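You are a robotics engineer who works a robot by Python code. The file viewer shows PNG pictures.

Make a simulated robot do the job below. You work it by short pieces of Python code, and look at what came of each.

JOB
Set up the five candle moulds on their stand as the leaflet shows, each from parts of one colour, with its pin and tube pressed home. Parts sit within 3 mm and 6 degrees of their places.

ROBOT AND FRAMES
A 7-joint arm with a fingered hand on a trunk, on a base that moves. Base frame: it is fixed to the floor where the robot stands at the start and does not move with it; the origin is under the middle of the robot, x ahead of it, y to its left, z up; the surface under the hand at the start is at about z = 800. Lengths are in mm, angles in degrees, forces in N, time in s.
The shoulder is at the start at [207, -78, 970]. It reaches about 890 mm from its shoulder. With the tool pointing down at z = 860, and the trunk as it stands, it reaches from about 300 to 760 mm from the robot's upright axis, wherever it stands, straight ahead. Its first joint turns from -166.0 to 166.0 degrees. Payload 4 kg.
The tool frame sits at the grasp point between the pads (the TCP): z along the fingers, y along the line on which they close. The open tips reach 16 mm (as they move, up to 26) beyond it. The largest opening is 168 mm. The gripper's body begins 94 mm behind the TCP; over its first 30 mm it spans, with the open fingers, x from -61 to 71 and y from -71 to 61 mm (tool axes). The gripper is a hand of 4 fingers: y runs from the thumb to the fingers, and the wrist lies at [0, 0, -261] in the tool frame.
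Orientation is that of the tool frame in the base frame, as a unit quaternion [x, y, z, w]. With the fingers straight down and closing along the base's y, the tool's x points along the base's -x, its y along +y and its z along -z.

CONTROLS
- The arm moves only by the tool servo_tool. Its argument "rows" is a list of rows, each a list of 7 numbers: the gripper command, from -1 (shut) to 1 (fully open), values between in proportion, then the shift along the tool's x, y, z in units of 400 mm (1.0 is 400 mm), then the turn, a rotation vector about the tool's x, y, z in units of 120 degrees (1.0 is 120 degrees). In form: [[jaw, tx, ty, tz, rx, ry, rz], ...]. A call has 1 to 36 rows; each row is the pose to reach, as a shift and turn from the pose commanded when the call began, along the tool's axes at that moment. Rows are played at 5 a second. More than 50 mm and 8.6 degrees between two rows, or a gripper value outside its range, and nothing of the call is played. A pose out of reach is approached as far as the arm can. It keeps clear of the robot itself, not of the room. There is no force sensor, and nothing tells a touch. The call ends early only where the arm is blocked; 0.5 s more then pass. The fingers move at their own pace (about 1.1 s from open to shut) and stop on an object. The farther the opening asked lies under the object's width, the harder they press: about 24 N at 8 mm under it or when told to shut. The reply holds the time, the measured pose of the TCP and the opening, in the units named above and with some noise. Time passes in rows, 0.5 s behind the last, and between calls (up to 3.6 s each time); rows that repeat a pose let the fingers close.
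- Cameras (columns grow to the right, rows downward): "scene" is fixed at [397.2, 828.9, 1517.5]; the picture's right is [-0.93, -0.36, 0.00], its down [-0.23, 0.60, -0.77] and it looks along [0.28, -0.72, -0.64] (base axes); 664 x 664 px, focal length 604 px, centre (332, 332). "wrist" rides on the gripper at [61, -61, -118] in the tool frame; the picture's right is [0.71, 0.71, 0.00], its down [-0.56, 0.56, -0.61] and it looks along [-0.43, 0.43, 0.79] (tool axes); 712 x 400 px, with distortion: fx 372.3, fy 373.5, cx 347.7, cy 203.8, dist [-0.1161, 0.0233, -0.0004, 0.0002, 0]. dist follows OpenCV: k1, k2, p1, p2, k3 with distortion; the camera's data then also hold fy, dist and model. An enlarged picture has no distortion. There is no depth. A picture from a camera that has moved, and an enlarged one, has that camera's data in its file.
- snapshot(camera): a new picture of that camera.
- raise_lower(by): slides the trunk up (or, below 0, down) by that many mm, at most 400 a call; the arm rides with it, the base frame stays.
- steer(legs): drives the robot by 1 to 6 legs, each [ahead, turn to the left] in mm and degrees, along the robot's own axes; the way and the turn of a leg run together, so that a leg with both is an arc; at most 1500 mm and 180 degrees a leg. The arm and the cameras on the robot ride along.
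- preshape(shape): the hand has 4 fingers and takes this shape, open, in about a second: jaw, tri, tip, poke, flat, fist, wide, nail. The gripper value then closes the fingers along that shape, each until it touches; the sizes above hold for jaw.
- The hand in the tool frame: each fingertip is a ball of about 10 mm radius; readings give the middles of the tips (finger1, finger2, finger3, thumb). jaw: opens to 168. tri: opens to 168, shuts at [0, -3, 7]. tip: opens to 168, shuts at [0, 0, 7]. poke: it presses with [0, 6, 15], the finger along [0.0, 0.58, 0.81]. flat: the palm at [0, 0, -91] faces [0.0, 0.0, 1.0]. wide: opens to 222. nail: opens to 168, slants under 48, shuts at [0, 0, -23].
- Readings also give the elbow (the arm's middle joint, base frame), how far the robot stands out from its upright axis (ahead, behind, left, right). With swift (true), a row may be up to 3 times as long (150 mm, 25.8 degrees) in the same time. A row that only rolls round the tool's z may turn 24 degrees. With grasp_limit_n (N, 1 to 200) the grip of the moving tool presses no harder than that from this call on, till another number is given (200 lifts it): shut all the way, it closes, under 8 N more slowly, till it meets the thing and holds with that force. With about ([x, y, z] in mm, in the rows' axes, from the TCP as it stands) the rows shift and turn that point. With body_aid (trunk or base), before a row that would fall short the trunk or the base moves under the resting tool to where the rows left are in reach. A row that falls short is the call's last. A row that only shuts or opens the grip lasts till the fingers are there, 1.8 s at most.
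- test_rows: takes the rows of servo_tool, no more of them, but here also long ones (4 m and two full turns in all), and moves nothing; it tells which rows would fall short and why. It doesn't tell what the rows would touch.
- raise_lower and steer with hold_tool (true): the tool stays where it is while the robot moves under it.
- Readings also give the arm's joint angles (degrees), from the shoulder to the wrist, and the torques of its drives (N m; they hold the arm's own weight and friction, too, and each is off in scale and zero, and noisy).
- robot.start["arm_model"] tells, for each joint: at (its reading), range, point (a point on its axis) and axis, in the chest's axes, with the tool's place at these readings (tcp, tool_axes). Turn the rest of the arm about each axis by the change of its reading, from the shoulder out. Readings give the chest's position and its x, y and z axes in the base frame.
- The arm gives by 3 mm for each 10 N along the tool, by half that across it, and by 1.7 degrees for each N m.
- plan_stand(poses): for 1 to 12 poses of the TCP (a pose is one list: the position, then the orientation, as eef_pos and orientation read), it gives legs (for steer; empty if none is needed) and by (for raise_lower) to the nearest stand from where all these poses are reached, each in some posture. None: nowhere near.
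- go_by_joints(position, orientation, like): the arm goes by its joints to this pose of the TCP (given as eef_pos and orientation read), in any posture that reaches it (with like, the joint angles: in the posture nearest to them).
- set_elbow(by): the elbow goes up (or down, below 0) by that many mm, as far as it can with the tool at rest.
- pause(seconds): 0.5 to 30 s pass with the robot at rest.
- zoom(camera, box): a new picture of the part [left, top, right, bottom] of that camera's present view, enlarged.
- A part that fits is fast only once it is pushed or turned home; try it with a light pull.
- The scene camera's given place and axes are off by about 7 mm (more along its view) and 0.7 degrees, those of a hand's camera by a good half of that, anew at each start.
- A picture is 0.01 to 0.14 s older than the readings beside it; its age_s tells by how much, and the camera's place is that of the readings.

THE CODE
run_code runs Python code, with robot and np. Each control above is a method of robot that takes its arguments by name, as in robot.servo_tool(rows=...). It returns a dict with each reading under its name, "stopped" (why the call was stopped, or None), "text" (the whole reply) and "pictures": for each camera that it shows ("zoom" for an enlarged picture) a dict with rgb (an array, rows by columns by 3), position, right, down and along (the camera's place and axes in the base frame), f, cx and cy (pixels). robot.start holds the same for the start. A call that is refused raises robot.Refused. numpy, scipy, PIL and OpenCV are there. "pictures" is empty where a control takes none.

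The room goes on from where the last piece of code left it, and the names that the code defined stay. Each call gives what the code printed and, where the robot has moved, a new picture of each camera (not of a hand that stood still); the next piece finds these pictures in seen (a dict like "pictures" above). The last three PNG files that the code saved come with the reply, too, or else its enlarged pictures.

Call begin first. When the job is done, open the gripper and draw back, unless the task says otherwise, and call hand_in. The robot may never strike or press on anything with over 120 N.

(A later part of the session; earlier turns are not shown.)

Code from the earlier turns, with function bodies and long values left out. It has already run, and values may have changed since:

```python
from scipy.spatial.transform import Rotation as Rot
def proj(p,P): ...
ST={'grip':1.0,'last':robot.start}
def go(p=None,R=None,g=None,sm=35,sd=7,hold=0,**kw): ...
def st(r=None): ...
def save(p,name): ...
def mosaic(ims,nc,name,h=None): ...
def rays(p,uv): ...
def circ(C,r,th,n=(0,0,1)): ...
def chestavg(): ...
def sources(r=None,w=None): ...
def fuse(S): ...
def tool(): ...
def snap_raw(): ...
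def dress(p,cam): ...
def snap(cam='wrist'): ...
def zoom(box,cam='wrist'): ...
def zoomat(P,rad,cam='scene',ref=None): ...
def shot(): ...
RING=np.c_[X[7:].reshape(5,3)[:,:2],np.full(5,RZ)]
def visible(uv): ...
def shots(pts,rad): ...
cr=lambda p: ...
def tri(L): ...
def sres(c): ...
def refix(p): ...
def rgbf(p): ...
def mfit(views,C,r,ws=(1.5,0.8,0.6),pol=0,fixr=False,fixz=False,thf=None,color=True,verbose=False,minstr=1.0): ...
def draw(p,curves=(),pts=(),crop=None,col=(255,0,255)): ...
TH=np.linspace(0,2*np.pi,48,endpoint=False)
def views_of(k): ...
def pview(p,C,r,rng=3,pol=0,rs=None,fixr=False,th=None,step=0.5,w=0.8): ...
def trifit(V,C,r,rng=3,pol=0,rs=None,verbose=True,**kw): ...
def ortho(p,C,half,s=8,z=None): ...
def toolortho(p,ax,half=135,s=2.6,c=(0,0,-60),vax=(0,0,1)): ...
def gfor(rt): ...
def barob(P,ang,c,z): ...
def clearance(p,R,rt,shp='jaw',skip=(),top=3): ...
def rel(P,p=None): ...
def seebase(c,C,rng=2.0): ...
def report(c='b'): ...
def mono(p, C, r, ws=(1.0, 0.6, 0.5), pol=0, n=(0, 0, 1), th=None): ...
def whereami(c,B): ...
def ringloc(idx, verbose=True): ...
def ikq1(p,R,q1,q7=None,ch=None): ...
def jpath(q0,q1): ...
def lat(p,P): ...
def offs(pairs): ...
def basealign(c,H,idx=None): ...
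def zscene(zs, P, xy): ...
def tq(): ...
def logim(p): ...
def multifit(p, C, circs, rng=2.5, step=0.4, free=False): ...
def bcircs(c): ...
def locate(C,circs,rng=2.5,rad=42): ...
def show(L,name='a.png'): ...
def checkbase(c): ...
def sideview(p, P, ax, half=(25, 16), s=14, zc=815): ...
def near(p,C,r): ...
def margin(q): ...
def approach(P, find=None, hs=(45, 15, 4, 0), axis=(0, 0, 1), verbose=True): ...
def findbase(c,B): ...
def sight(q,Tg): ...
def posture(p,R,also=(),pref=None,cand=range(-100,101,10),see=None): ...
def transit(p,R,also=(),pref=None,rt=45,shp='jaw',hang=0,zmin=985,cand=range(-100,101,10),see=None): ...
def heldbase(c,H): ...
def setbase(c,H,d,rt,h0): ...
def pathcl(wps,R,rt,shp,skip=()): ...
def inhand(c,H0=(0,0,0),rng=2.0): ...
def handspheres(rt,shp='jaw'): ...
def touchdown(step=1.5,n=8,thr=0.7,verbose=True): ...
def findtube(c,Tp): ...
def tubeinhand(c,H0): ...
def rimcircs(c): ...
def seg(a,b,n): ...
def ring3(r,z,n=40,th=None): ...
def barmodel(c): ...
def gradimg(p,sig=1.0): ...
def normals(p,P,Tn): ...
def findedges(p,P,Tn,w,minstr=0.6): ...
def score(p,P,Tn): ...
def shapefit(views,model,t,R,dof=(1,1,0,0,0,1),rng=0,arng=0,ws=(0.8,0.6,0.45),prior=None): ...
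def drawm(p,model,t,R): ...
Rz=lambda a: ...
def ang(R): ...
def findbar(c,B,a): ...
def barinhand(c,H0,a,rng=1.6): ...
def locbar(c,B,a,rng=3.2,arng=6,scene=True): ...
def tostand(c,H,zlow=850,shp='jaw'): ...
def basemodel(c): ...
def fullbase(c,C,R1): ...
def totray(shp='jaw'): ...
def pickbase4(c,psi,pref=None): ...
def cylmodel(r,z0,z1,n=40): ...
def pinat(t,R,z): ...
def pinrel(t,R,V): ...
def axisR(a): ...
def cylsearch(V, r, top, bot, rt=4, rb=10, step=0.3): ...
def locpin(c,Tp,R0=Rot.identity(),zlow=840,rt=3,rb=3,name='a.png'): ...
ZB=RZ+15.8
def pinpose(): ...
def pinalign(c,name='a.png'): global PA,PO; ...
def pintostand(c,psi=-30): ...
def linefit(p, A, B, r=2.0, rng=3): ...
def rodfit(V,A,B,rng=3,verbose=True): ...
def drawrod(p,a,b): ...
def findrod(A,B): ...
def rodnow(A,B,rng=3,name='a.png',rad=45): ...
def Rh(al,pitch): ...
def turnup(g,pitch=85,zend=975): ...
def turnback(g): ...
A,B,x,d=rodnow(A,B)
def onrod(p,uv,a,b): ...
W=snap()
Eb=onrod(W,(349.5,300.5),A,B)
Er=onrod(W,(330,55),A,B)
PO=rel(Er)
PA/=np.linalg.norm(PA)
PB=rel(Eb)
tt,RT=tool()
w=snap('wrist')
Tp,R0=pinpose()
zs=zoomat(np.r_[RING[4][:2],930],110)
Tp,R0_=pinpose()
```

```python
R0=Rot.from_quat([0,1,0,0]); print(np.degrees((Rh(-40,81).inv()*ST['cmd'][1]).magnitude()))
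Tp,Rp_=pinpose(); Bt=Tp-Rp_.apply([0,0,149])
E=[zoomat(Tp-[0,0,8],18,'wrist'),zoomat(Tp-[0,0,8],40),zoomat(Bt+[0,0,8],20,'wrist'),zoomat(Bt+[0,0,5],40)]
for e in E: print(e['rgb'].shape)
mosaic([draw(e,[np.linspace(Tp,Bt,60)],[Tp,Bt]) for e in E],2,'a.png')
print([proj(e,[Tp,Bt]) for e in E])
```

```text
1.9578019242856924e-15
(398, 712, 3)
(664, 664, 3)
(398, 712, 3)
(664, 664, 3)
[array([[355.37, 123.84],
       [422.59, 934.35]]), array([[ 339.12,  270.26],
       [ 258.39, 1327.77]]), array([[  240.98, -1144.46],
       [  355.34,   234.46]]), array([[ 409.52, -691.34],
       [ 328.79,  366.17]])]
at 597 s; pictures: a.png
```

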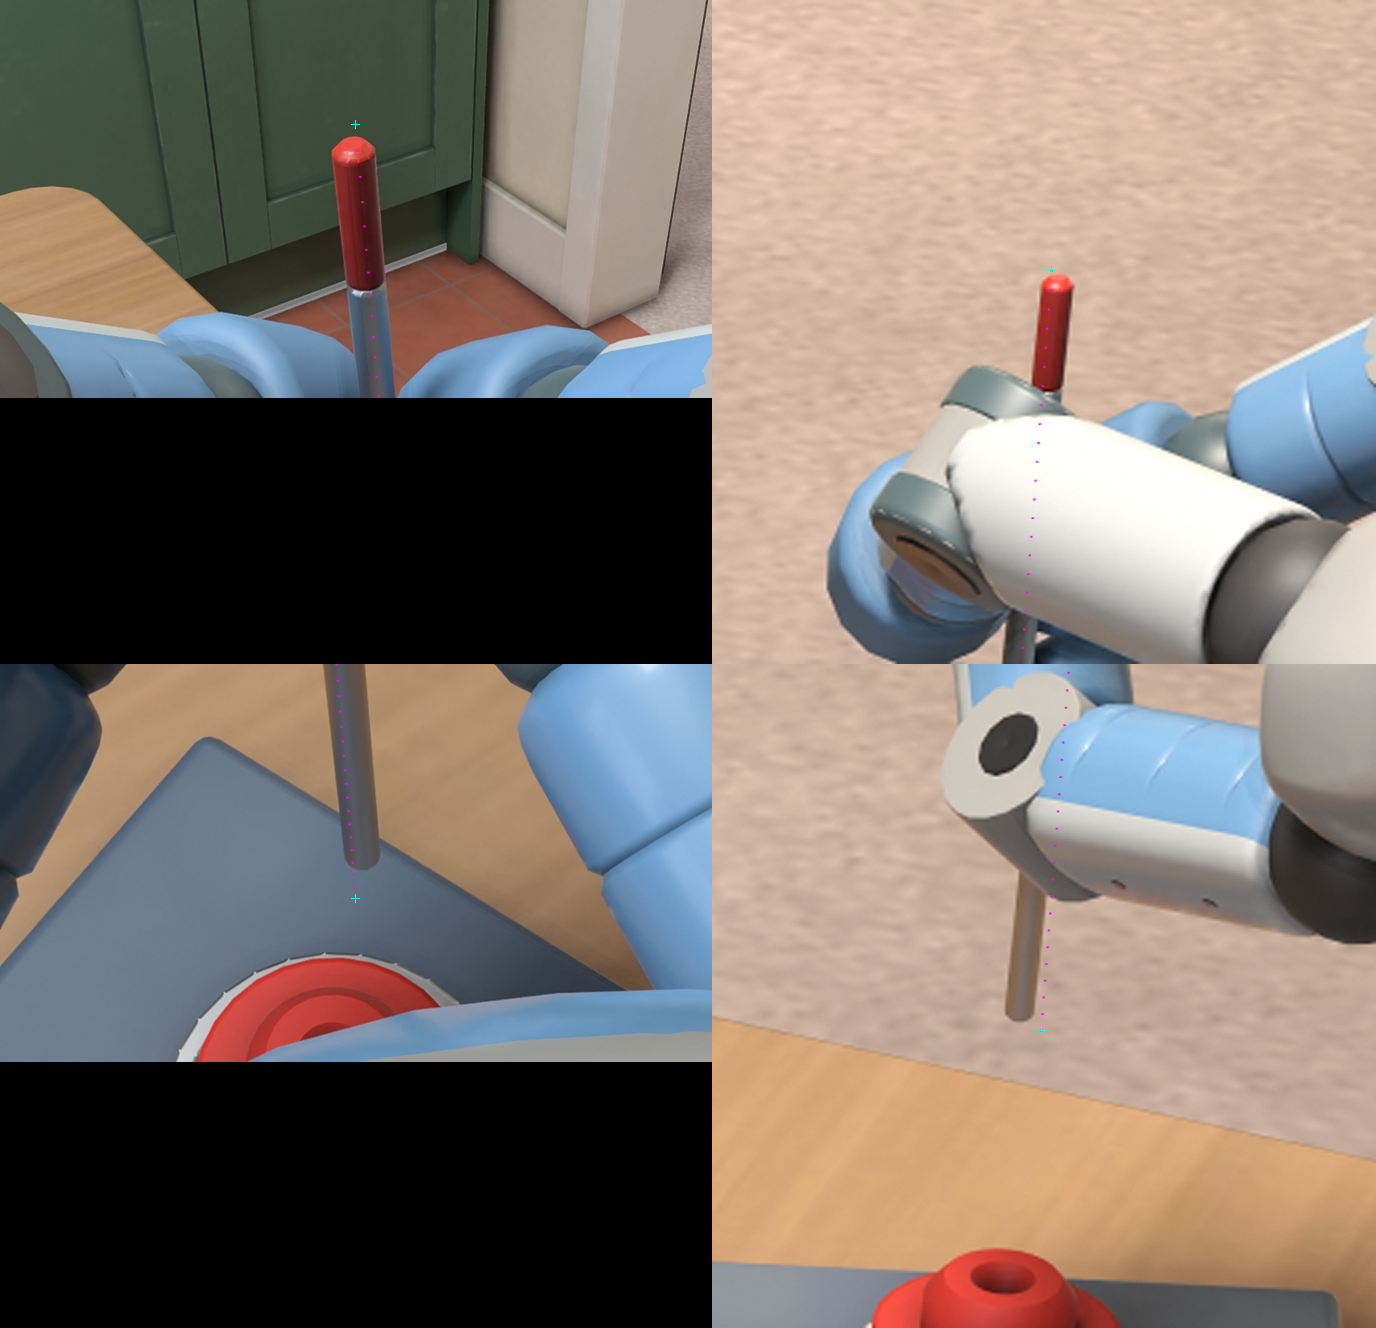

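```python
T1,r1=tri([(E[0],(354,158)),(E[1],(345,290))]); B1,r2=tri([(E[2],(362,192)),(E[3],(307.5,349))])
print(T1,r1,B1,r2,np.linalg.norm(T1-B1))
ax=(T1-B1)/np.linalg.norm(T1-B1); print(np.degrees(ax[:2]))
tt,RT=E[0]['tool']; print(tt, RT.inv().apply(T1-tt),RT.inv().apply(B1-tt), np.degrees((RT*ST['cmd'][1].inv()).as_rotvec()))
# lateral-only solution
for (p,q,u,v) in((E[0],E[1],(354,158),(345,290)),(E[2],E[3],(362,192),(307.5,349))):
    n1=np.cross(rays(p,u)[0],[0,0,1]); n2=np.cross(rays(q,v)[0],[0,0,1]); print(np.linalg.solve(np.array([n1[:2],n2[:2]]),[n1@p['position'],n2@q['position']]), np.degrees(np.arccos(n1@n2/np.linalg.norm(n1)/np.linalg.norm(n2))))
```

```text
[ 616.6  -349.61 1017.99] [[ 0.07 -0.07  0.2 ]
 [-0.07  0.07 -0.2 ]] [ 617.35 -359.96  871.02] [[ 0.18 -0.01  0.08]
 [-0.18  0.01 -0.08]] 147.33243571603805
[-0.29  4.02]
[ 614.09 -351.58  969.61] [ 31.67 -36.07  -6.85] [-64.95  71.05  23.08] [-0.06 -0.05 -0.01]
[ 616.66 -349.64] 42.168213486631345
[ 617.6  -360.33] 38.24181204478871
at 597 s; pictures: none, as the robot has not moved
```

```python
HT=RT.inv().apply(T1-tt); HB=RT.inv().apply(B1-tt)
def upright(HT,HB,Rc):
    a=Rc.apply(HT-HB); a/=np.linalg.norm(a); return axisR(a).inv()*Rc
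Rn=upright(HT,HB,ST['cmd'][1]); C=np.r_[RING[4][:2],ZB]
pn=C+[0,0,10]-Rn.apply(HB); print(pn, Rn.apply(HT-HB))
go(pn,Rn,sm=6,sd=1.5,hold=1); st(); print(ST['last']['fingertips'])
def pinviews(name='a.png'):
    tt,RT=tool(); T=tt+RT.apply(HT); B=tt+RT.apply(HB)
    E=[zoomat(T-[0,0,8],18,'wrist'),zoomat(T-[0,0,8],40),zoomat((B+C)/2+[0,0,3],18,'wrist'),zoomat((B+C)/2+[0,0,3],40)]
    ims=[draw(e,[circ(C,4.4,TH[::3])],[T,B,C]) for e in E]
    mosaic([ims[0],ims[2],ims[1],ims[3]],2,name); print(T,B); print([proj(e,[T if k<2 else B])[0] for k,e in enumerate(E)])
    return E
E=pinviews()
```

```text
[ 611.37 -350.81  944.28] [ -0.    -0.   147.33]
pos [ 612.4 -351.3  944.2] err [ 1.03 -0.49 -0.08] angerr [-0.07 -0.11  0.04] gap 20.5 q [117.8, -87.3, 46.5, 112.7, 7.5, -57.4, 145.0] base [168.2, 163.9, -5.2] trunk [-579.0, 11.0] t 598.1
[[11.9, -0.1, 3.4], [-0.4, 14.2, 4.2], [-14.3, 0.1, 3.9], [0.0, -15.0, 4.6]]
[ 614.89 -352.19  991.6 ] [ 615.11 -352.64  844.27]
[array([350.91, 126.66]), array([338.83, 271.9 ]), array([352.94, 184.36]), array([329.57, 321.14])]
at 598 s; pictures: scene, wrist, a.png
```

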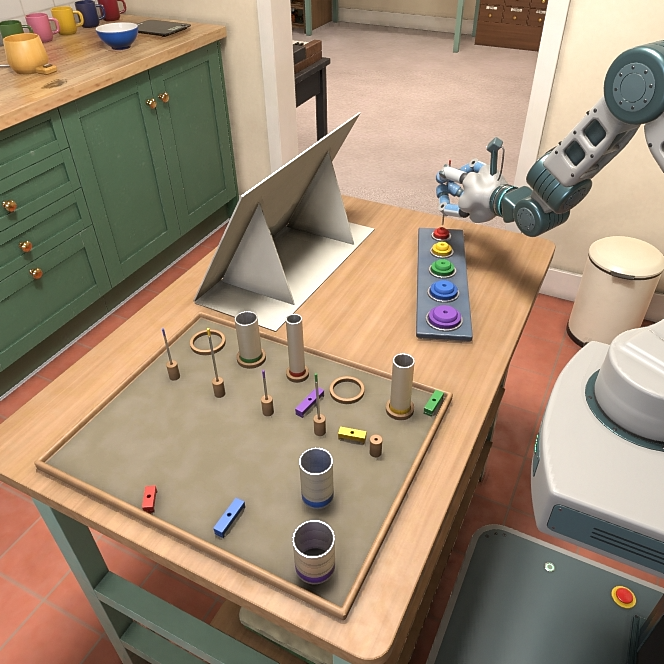

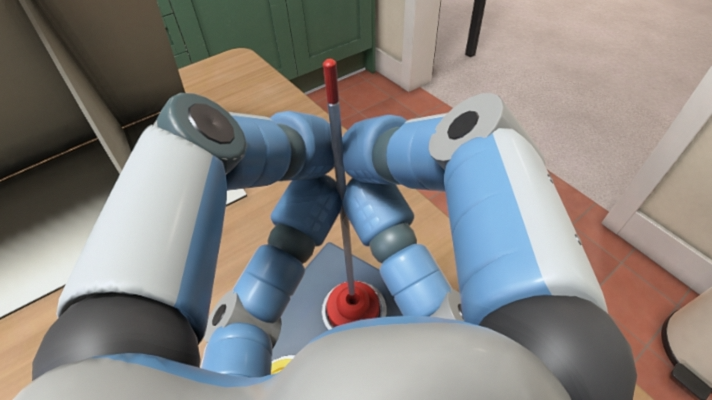

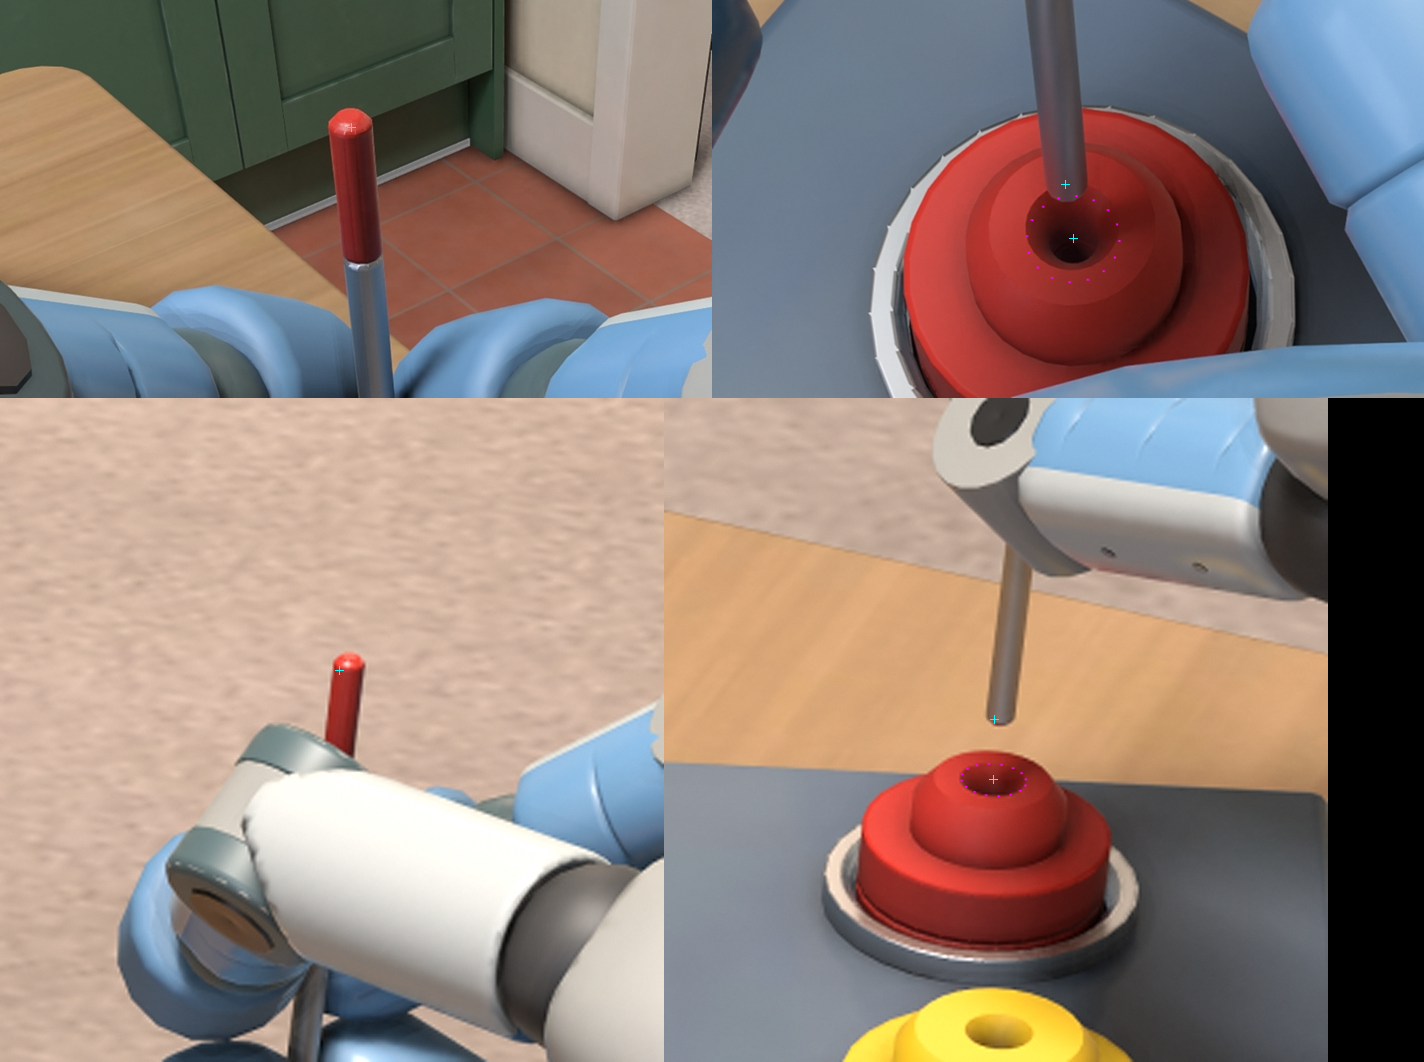

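```python
t0=tq()
for dz in (5,4,3):
    go(ST['cmd'][0]-[0,0,dz],sm=3,hold=1); print(tool()[0],ST['cmd'][0],tq()-t0,ST['last']['fingertips'])
E=pinviews()
```

```text
[ 611.39 -350.97  940.23] [ 611.37 -350.81  939.28] [ 0.62 -0.61  0.04  0.28  0.16  0.01  0.05] [[11.9, -0.1, 3.4], [-0.4, 14.2, 4.2], [-14.3, 0.1, 3.9], [0.0, -15.0, 4.6]]
[ 611.66 -350.54  934.67] [ 611.37 -350.81  935.28] [ 0.5  -0.08 -0.14  0.16  0.01  0.01  0.  ] [[11.9, -0.1, 3.4], [-0.4, 14.2, 4.2], [-14.3, 0.1, 3.9], [0.0, -15.0, 4.6]]
[ 611.85 -350.42  931.65] [ 611.37 -350.81  932.28] [ 0.32 -0.26 -0.42  0.33  0.13  0.11  0.05] [[11.9, -0.1, 3.4], [-0.4, 14.2, 4.2], [-14.3, 0.1, 3.9], [0.0, -15.0, 4.6]]
[ 614.53 -351.67  980.05] [ 614.76 -352.26  832.72]
[array([350.96, 126.48]), array([338.79, 272.34]), array([355.43, 216.1 ]), array([326.91, 359.05])]
at 600 s; pictures: scene, wrist, a.png
```

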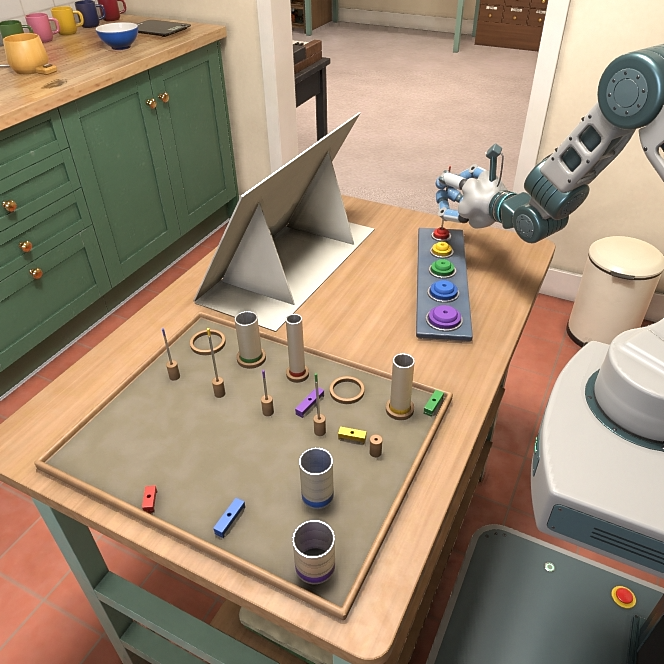

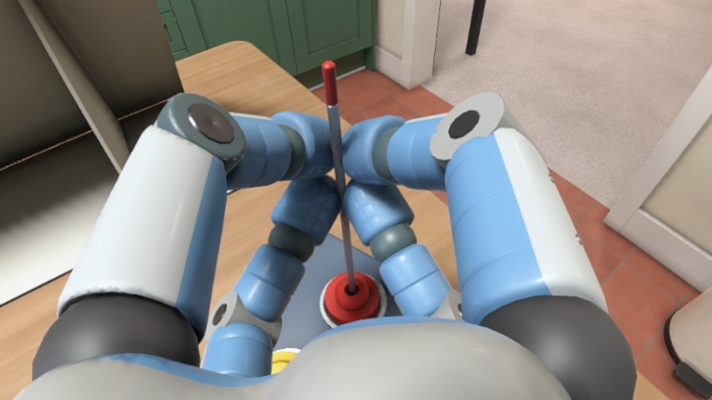

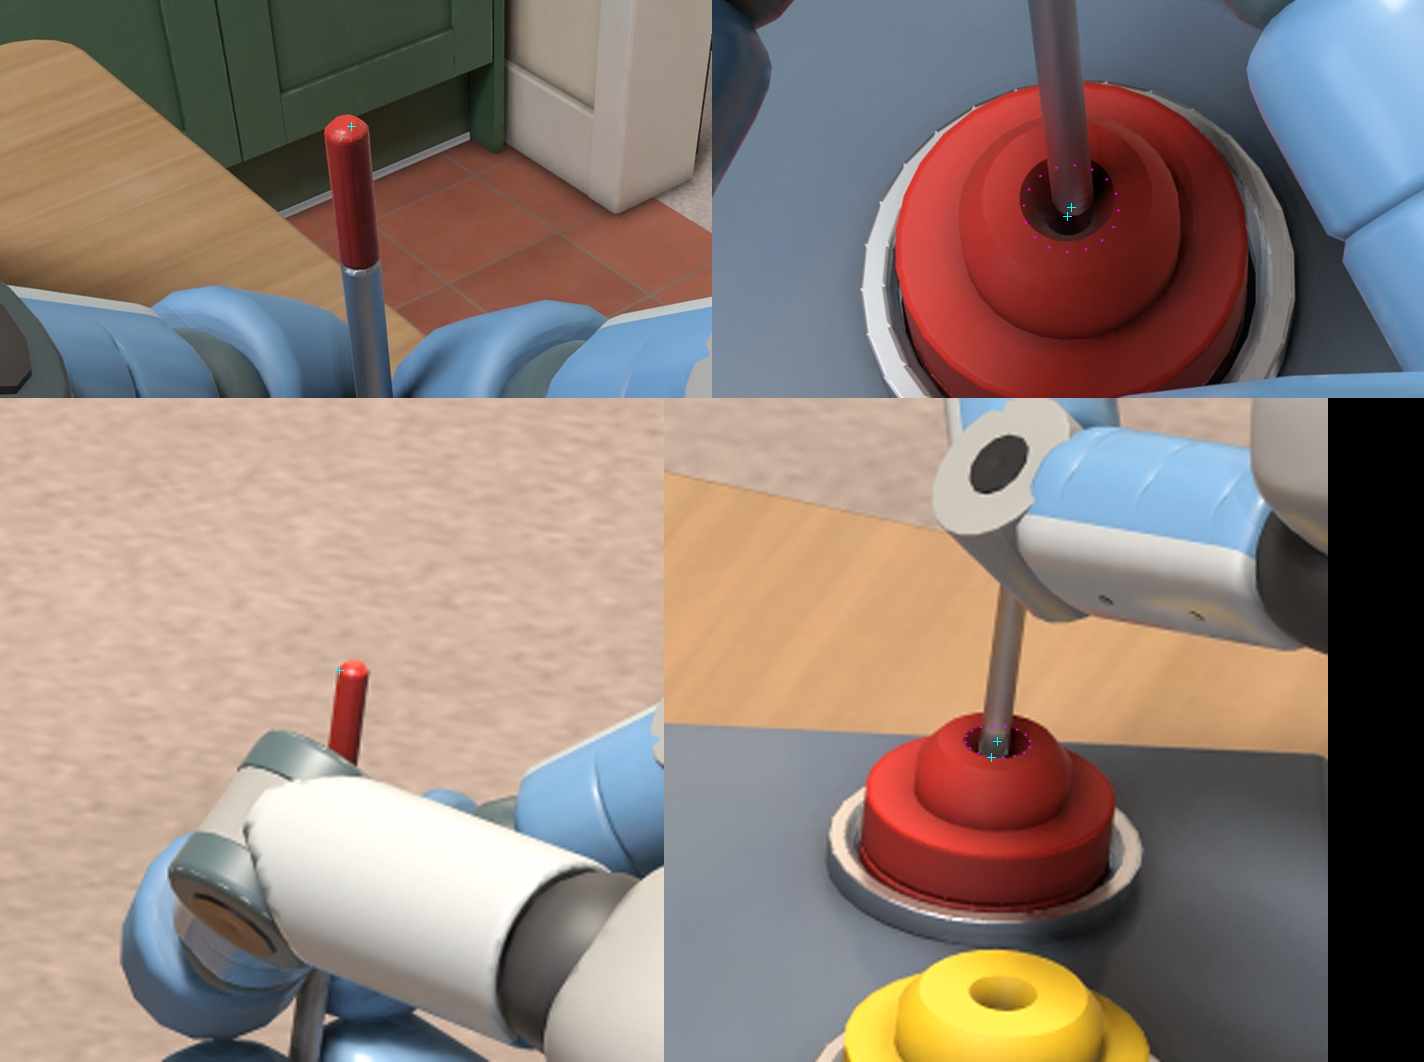

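```python
t0=tq()
go(ST['cmd'][0]+[-0.5,0.7,-2],sm=3,hold=1); print(tool()[0],ST['cmd'][0],tq()-t0,ST['last']['fingertips'])
for dz in (2,2):
    go(ST['cmd'][0]-[0,0,dz],sm=3,hold=1); print(tool()[0],ST['cmd'][0],tq()-t0,ST['last']['fingertips'])
E=pinviews()
```

```text
[ 611.34 -349.91  930.3 ] [ 610.87 -350.11  930.28] [ 0.48 -0.41  0.81  0.3   0.02  0.04  0.  ] [[11.9, -0.1, 3.4], [-0.4, 14.2, 4.2], [-14.3, 0.1, 3.9], [0.0, -15.0, 4.6]]
[ 610.79 -349.29  928.7 ] [ 610.87 -350.11  928.28] [-0.17  0.15  1.43  0.28 -0.01  0.28 -0.01] [[11.9, -0.1, 3.4], [-0.4, 14.2, 4.2], [-14.3, 0.1, 3.9], [0.0, -15.0, 4.6]]
[ 610.86 -350.14  925.06] [ 610.87 -350.11  926.28] [-0.08  0.08  1.1   0.33 -0.15  0.32 -0.06] [[11.9, -0.1, 3.4], [-0.4, 14.2, 4.2], [-14.3, 0.1, 3.9], [0.0, -15.0, 4.6]]
[ 613.51 -351.44  973.46] [ 613.83 -351.88  826.13]
[array([350.91, 126.66]), array([339.04, 272.61]), array([358.67, 237.64]), array([327.22, 382.1 ])]
at 602 s; pictures: scene, wrist, a.png
```

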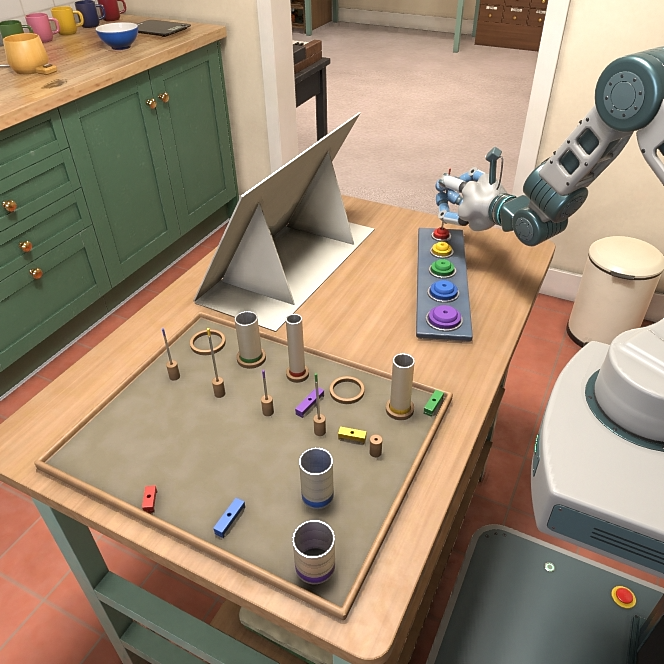

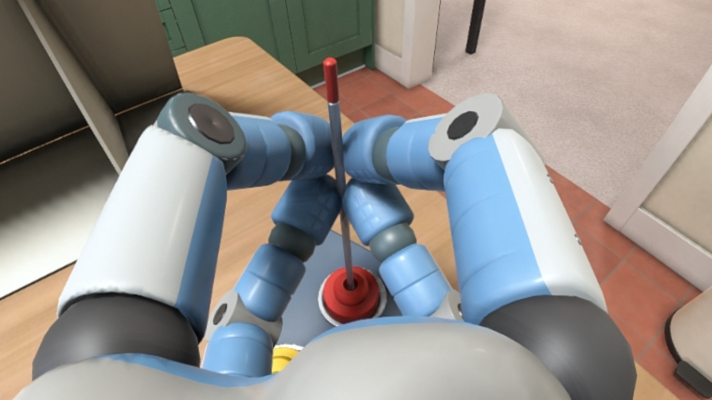

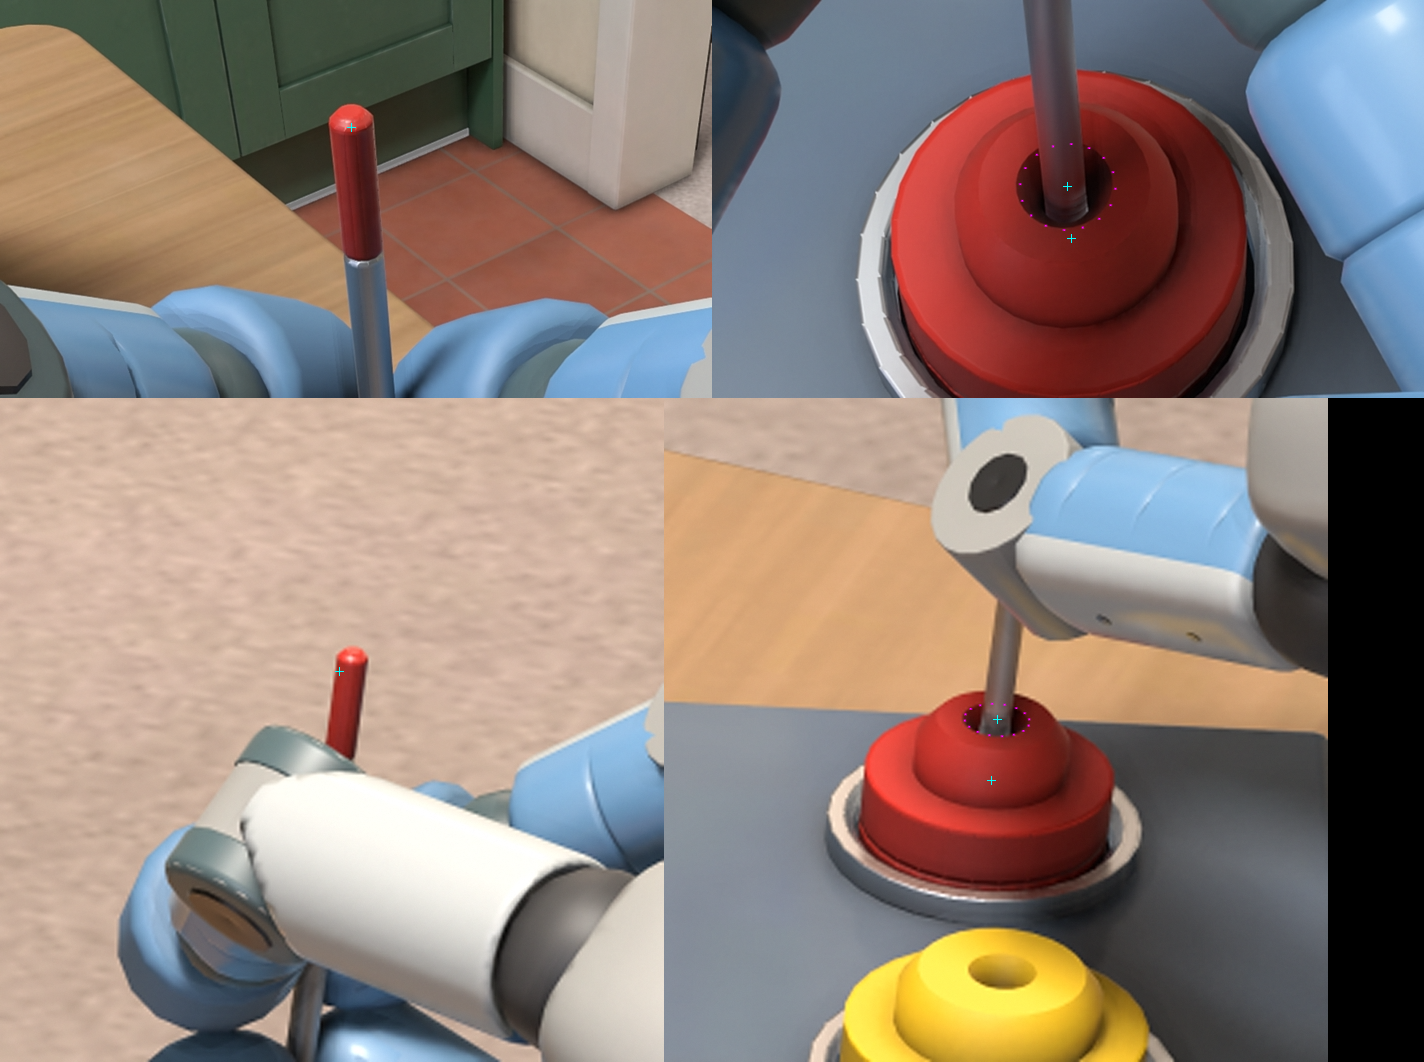

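```python
def captop(e,c='r'):
    # middle of the cap's round top in an enlarged picture
    im=e['rgb'].astype(int); m=(im[...,0]>1.9*im[...,1])&(im[...,0]>1.9*im[...,2])&(im[...,0]>70)
    from scipy import ndimage as ndi
    m=ndi.binary_opening(m,iterations=2); lab,n=ndi.label(ndi.binary_closing(m,iterations=3)); H,W=m.shape
    best=None
    for k in range(1,n+1):
        yy,xx=np.nonzero(lab==k)
        if len(yy)<300: continue
        d=np.hypot(xx.mean()-W/2,yy.mean()-H/2)
        if best is None or d<best[0]: best=(d,yy,xx)
    _,yy,xx=best; y0=yy.min(); wd=np.median([np.ptp(xx[yy==y])+1 for y in range(y0+25,y0+45)]); y=y0+wd/2
    return np.array([xx[np.abs(yy-y)<3].mean(),y-0.5]),wd
a,wa=captop(E[0]); b,wb=captop(E[1]); print(a,wa,b,wb)
T2,r=tri([(E[0],a),(E[1],b)]); print(T2,r,'end z',T2[2]-147.33,'depth',ZB-(T2[2]-147.33))
z=zoomat(C-[0,0,3],8,'wrist'); save(z,'a.png')
```

```text
[350.18 124.  ] 41.0 [351.2 264. ] 29.0
[ 611.79 -350.17  975.16] [[ 0.09 -0.09  0.23]
 [-0.09  0.09 -0.23]] end z 827.8285303262978 depth 7.509483213520525
at 602 s; pictures: a.png
```

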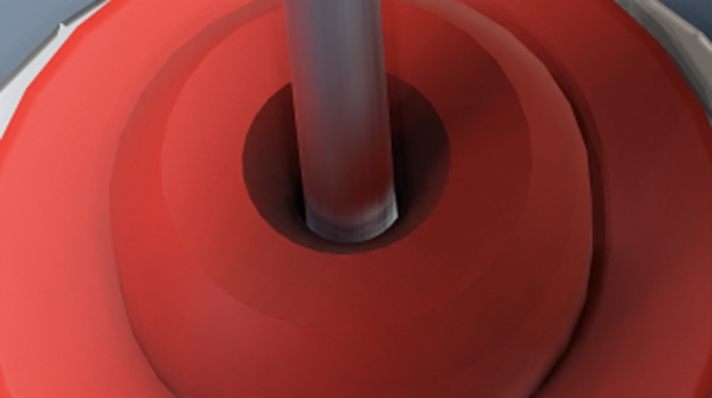

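```python
def tipnow(guess):
    e0=zoomat(guess-[0,0,6],18,'wrist'); e1=zoomat(guess-[0,0,6],40); a,_=captop(e0); b,_=captop(e1); T,r=tri([(e0,a),(e1,b)])
    return T,rel(T,e0),a
t0=tq(); T=T2
for d in ([0.8,-0.8,-1.5],[0.4,-0.4,-2]):
    go(ST['cmd'][0]+d,sm=3,hold=1); T,h,a=tipnow(T+d); print(ST['cmd'][0],tool()[0],tq()-t0,'tip',T,'depth',round(ZB-(T[2]-147.33),1),a,ST['last']['fingertips'])
E=pinviews()
```

```text
[ 611.67 -350.91  924.78] [ 612.47 -350.26  925.17] [-0.01 -0.34  0.12  0.04  0.16 -0.07  0.07] tip [ 613.42 -349.4   974.88] depth 7.8 [332.51 133.25] [[11.9, -0.1, 3.4], [-0.4, 14.2, 4.2], [-14.3, 0.1, 3.9], [0.0, -15.0, 4.6]]
[ 612.07 -351.31  922.78] [ 612.3  -351.32  922.97] [ 0.03 -0.06  0.9   0.35  0.09  0.2   0.06] tip [ 613.95 -351.57  973.25] depth 9.4 [366.91 138.  ] [[13.0, -0.3, 4.3], [-0.4, 14.2, 4.2], [-12.6, -0.1, 4.8], [0.0, -14.5, 4.6]]
[ 614.95 -352.61  971.37] [ 615.27 -353.09  824.04]
[array([350.91, 126.66]), array([338.67, 273.9 ]), array([359.23, 233.29]), array([322.35, 384.56])]
at 603 s; pictures: scene, wrist, a.png
```

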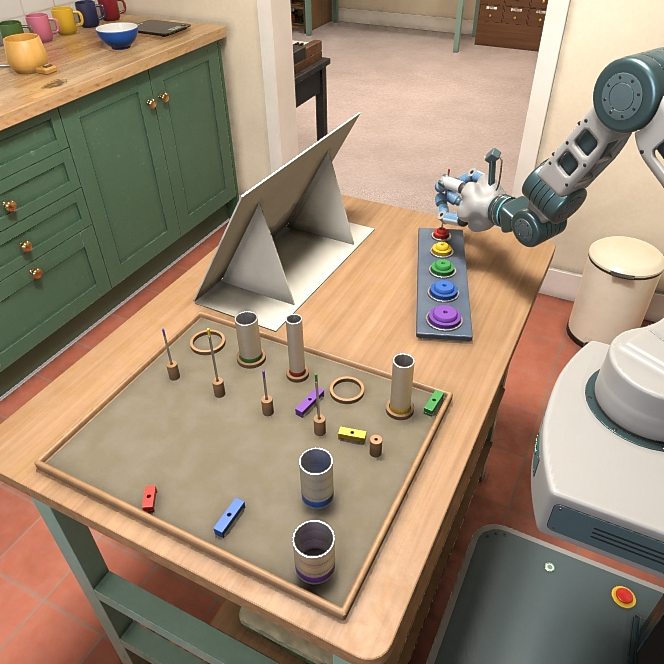

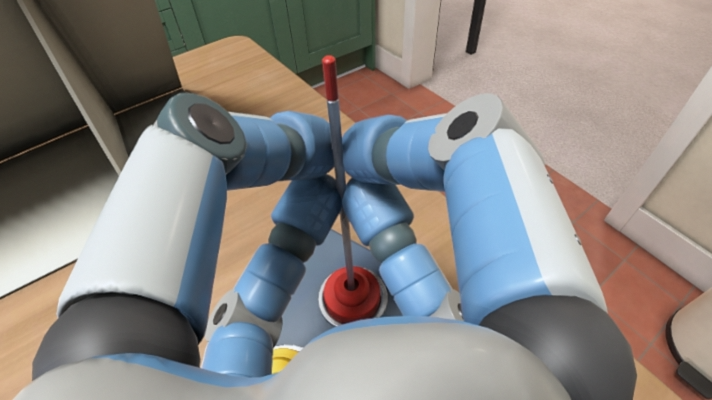

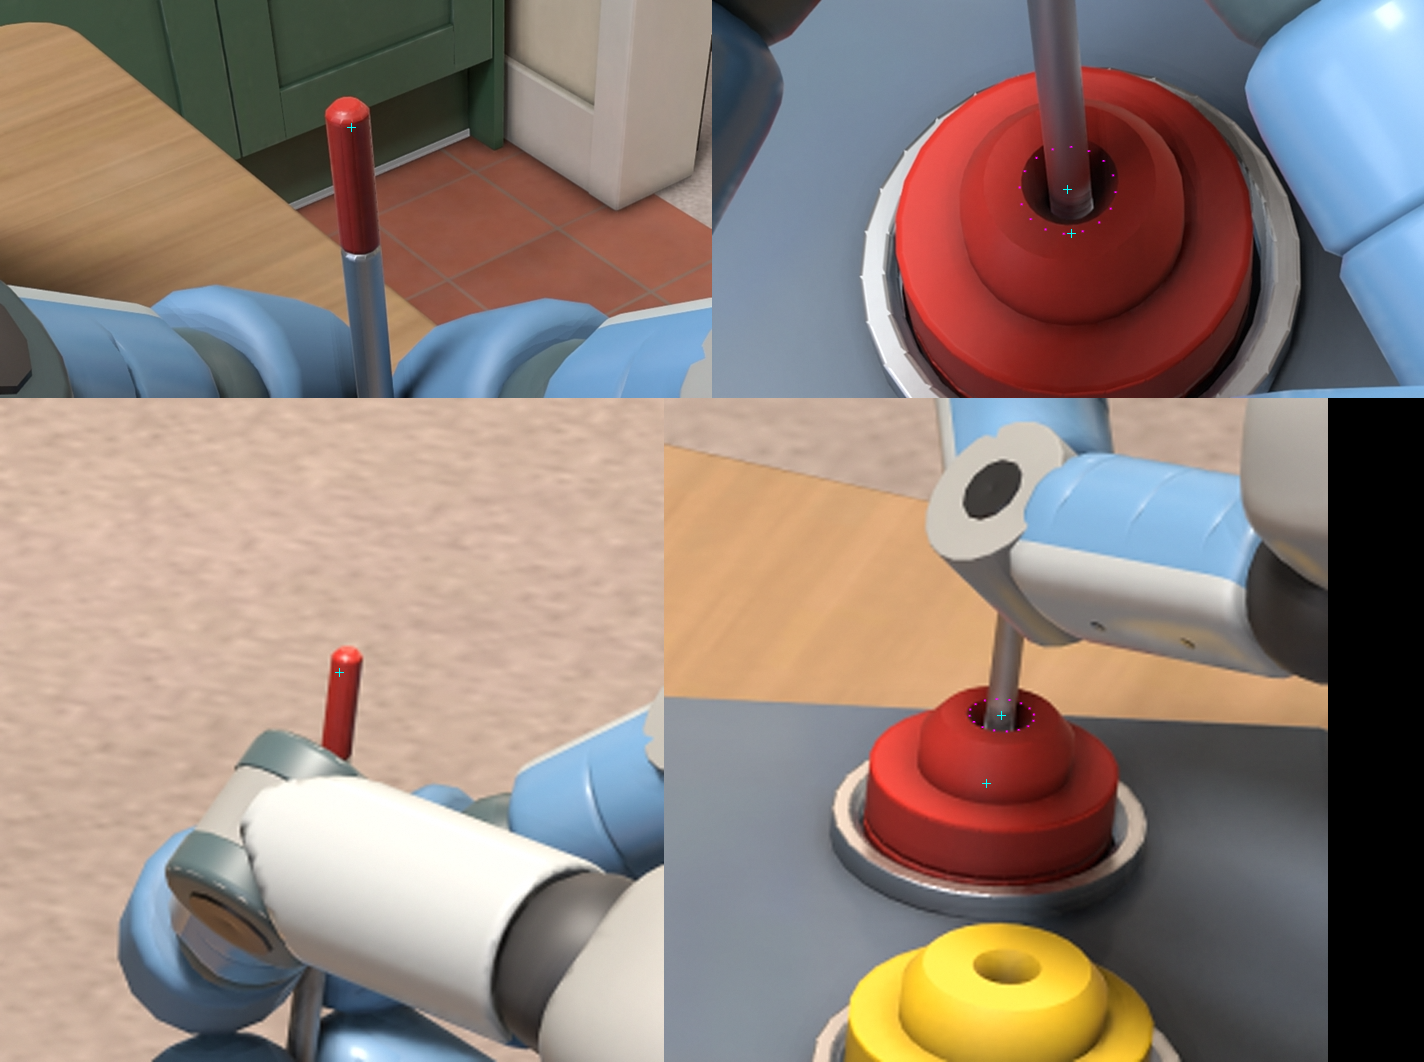

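```python
for d in ([0,0,-2],[0,0,-2]):
    go(ST['cmd'][0]+d,sm=3,hold=1); T,h,a=tipnow(T+d); print(ST['cmd'][0],tool()[0],tq()-t0,'tip',T,h,'depth',round(ZB-(T[2]-147.33),1),ST['last']['fingertips'])
E=pinviews()
```

```text
[ 612.07 -351.31  920.78] [ 613.08 -350.55  921.75] [ 0.07 -0.22  1.74  0.66  0.09  0.51  0.06] tip [ 615.75 -350.84  972.57] [ 32.62 -38.26  -7.88] depth 10.1 [[13.0, -0.3, 4.3], [-0.3, 12.2, 4.3], [-12.6, -0.1, 4.8], [0.0, -14.5, 4.6]]
[ 612.07 -351.31  918.78] [ 613.99 -351.85  921.01] [-0.36  0.    2.37  1.05 -0.1   0.89  0.01] tip [ 616.45 -352.05  972.04] [ 32.86 -38.3   -8.  ] depth 10.6 [[13.0, -0.3, 4.3], [0.1, 13.2, 3.0], [-12.6, -0.1, 4.8], [0.0, -14.5, 4.6]]
[ 616.56 -352.94  969.42] [ 617.13 -354.    822.09]
[array([351.11, 126.36]), array([338.09, 273.4 ]), array([356.29, 228.89]), array([315.68, 388.24])]
at 604 s; pictures: scene, wrist, a.png
```

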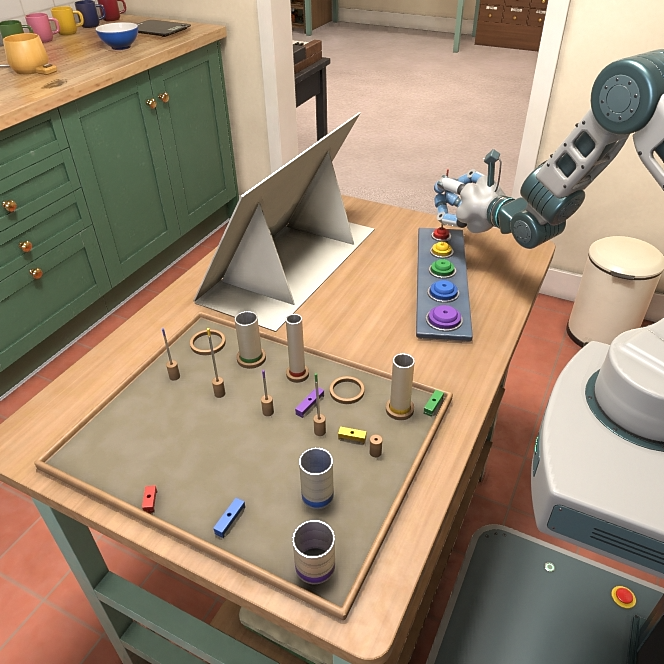

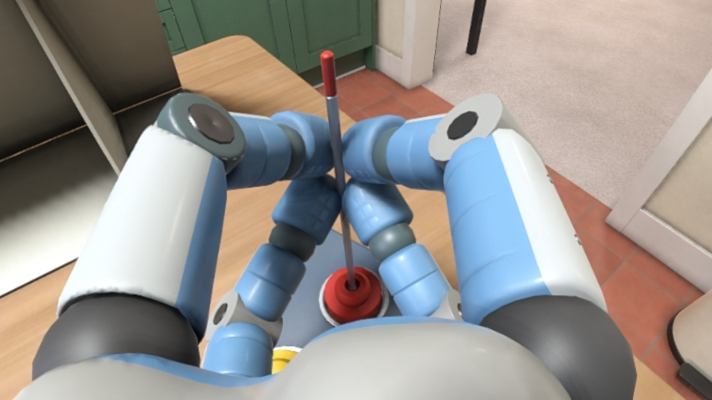

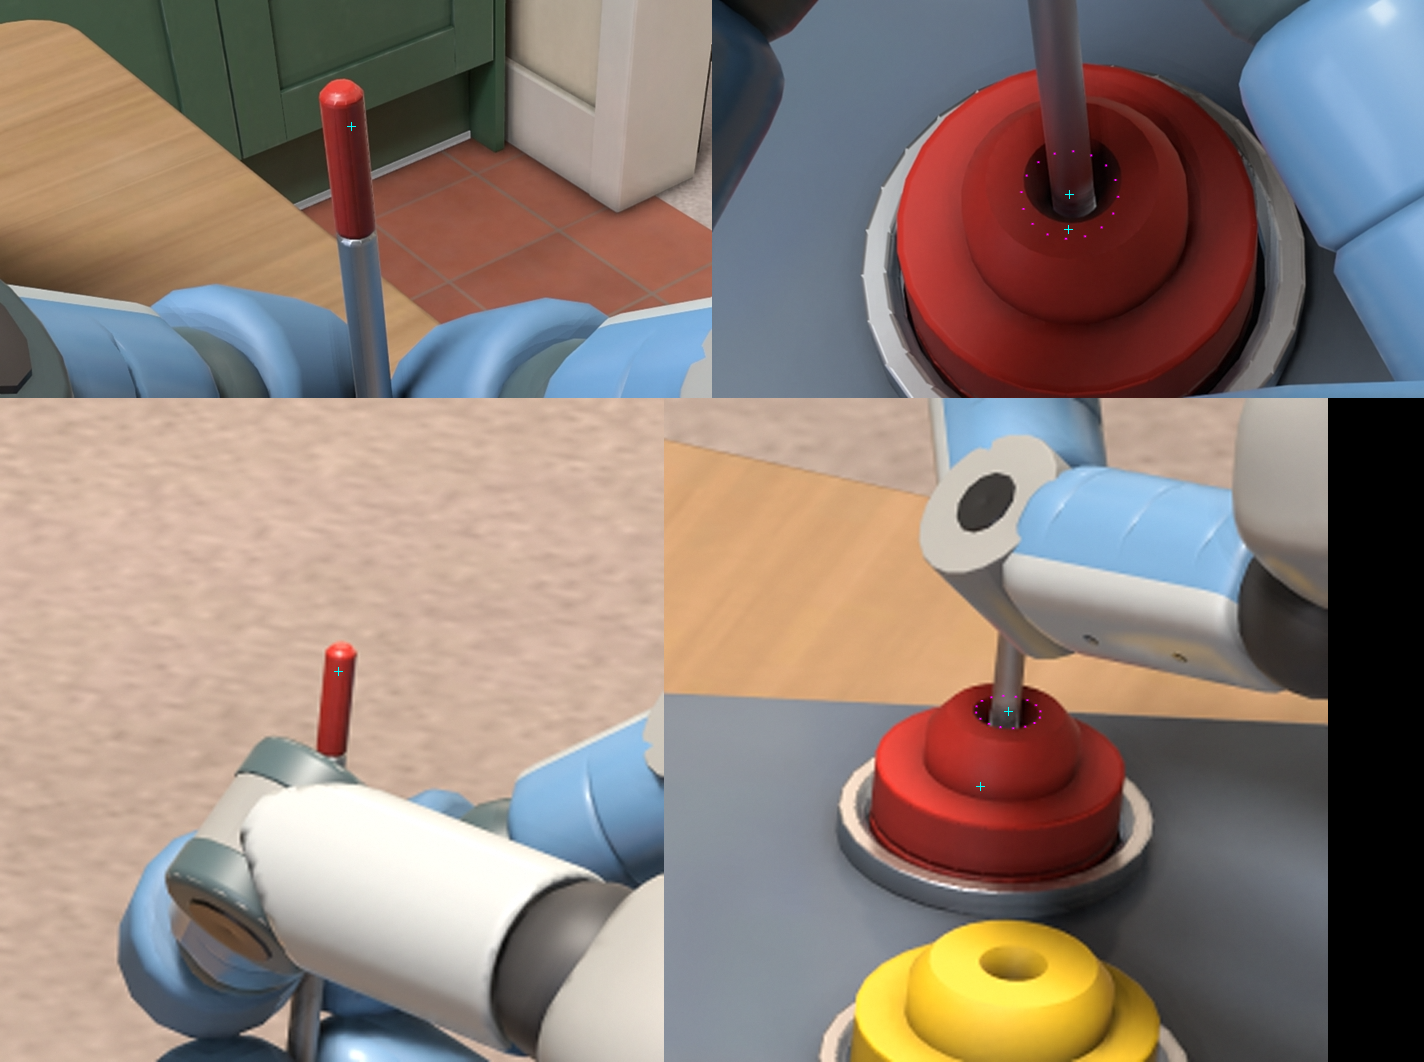

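```python
for k in range(3):
    d=np.r_[np.clip(0.6*(C-T)[:2],-1.5,1.5)+[-0.5,0.3],-2]
    go(ST['cmd'][0]+d,sm=3,hold=1); T,h,a=tipnow(np.r_[C[:2],T[2]-1]); print(ST['cmd'][0],tool()[0],tq()-t0,'tip',T,h,'depth',round(ZB-(T[2]-147.33),1),ST['last']['fingertips'])
E=pinviews()
```

```text
[ 610.18 -351.13  916.78] [ 611.08 -351.21  916.96] [0.17 0.43 0.79 0.28 0.01 0.27 0.01] tip [ 611.62 -350.95  971.11] [ 35.24 -39.75 -10.48] depth 11.6 [[12.7, 0.4, 3.2], [0.1, 13.2, 3.0], [-12.6, -0.1, 4.8], [0.2, -14.9, 3.9]]
[ 611.18 -351.61  914.78] [ 611.03 -352.18  916.13] [ 0.08  0.23  1.54  0.78 -0.05  0.51  0.  ] tip [ 611.32 -352.21  971.46] [ 36.34 -40.31 -10.77] depth 11.2 [[12.7, 0.4, 3.2], [0.1, 13.2, 3.0], [-12.6, -0.1, 4.8], [0.2, -14.9, 3.9]]
[ 612.18 -351.34  912.78] [ 612.84 -350.66  914.51] [-0.31 -0.08  1.53  0.74  0.07  0.5   0.07] tip [ 612.33 -349.29  972.48] [ 37.38 -42.47 -12.71] depth 10.2 [[12.7, 0.4, 3.2], [0.1, 13.2, 3.0], [-12.6, -0.1, 4.8], [0.2, -14.9, 3.9]]
[ 615.42 -351.91  962.92] [ 615.97 -352.5   815.59]
[array([350.66, 126.48]), array([338.7 , 274.41]), array([356.31, 254.72]), array([315.8, 412.9])]
at 606 s; pictures: scene, wrist, a.png
```

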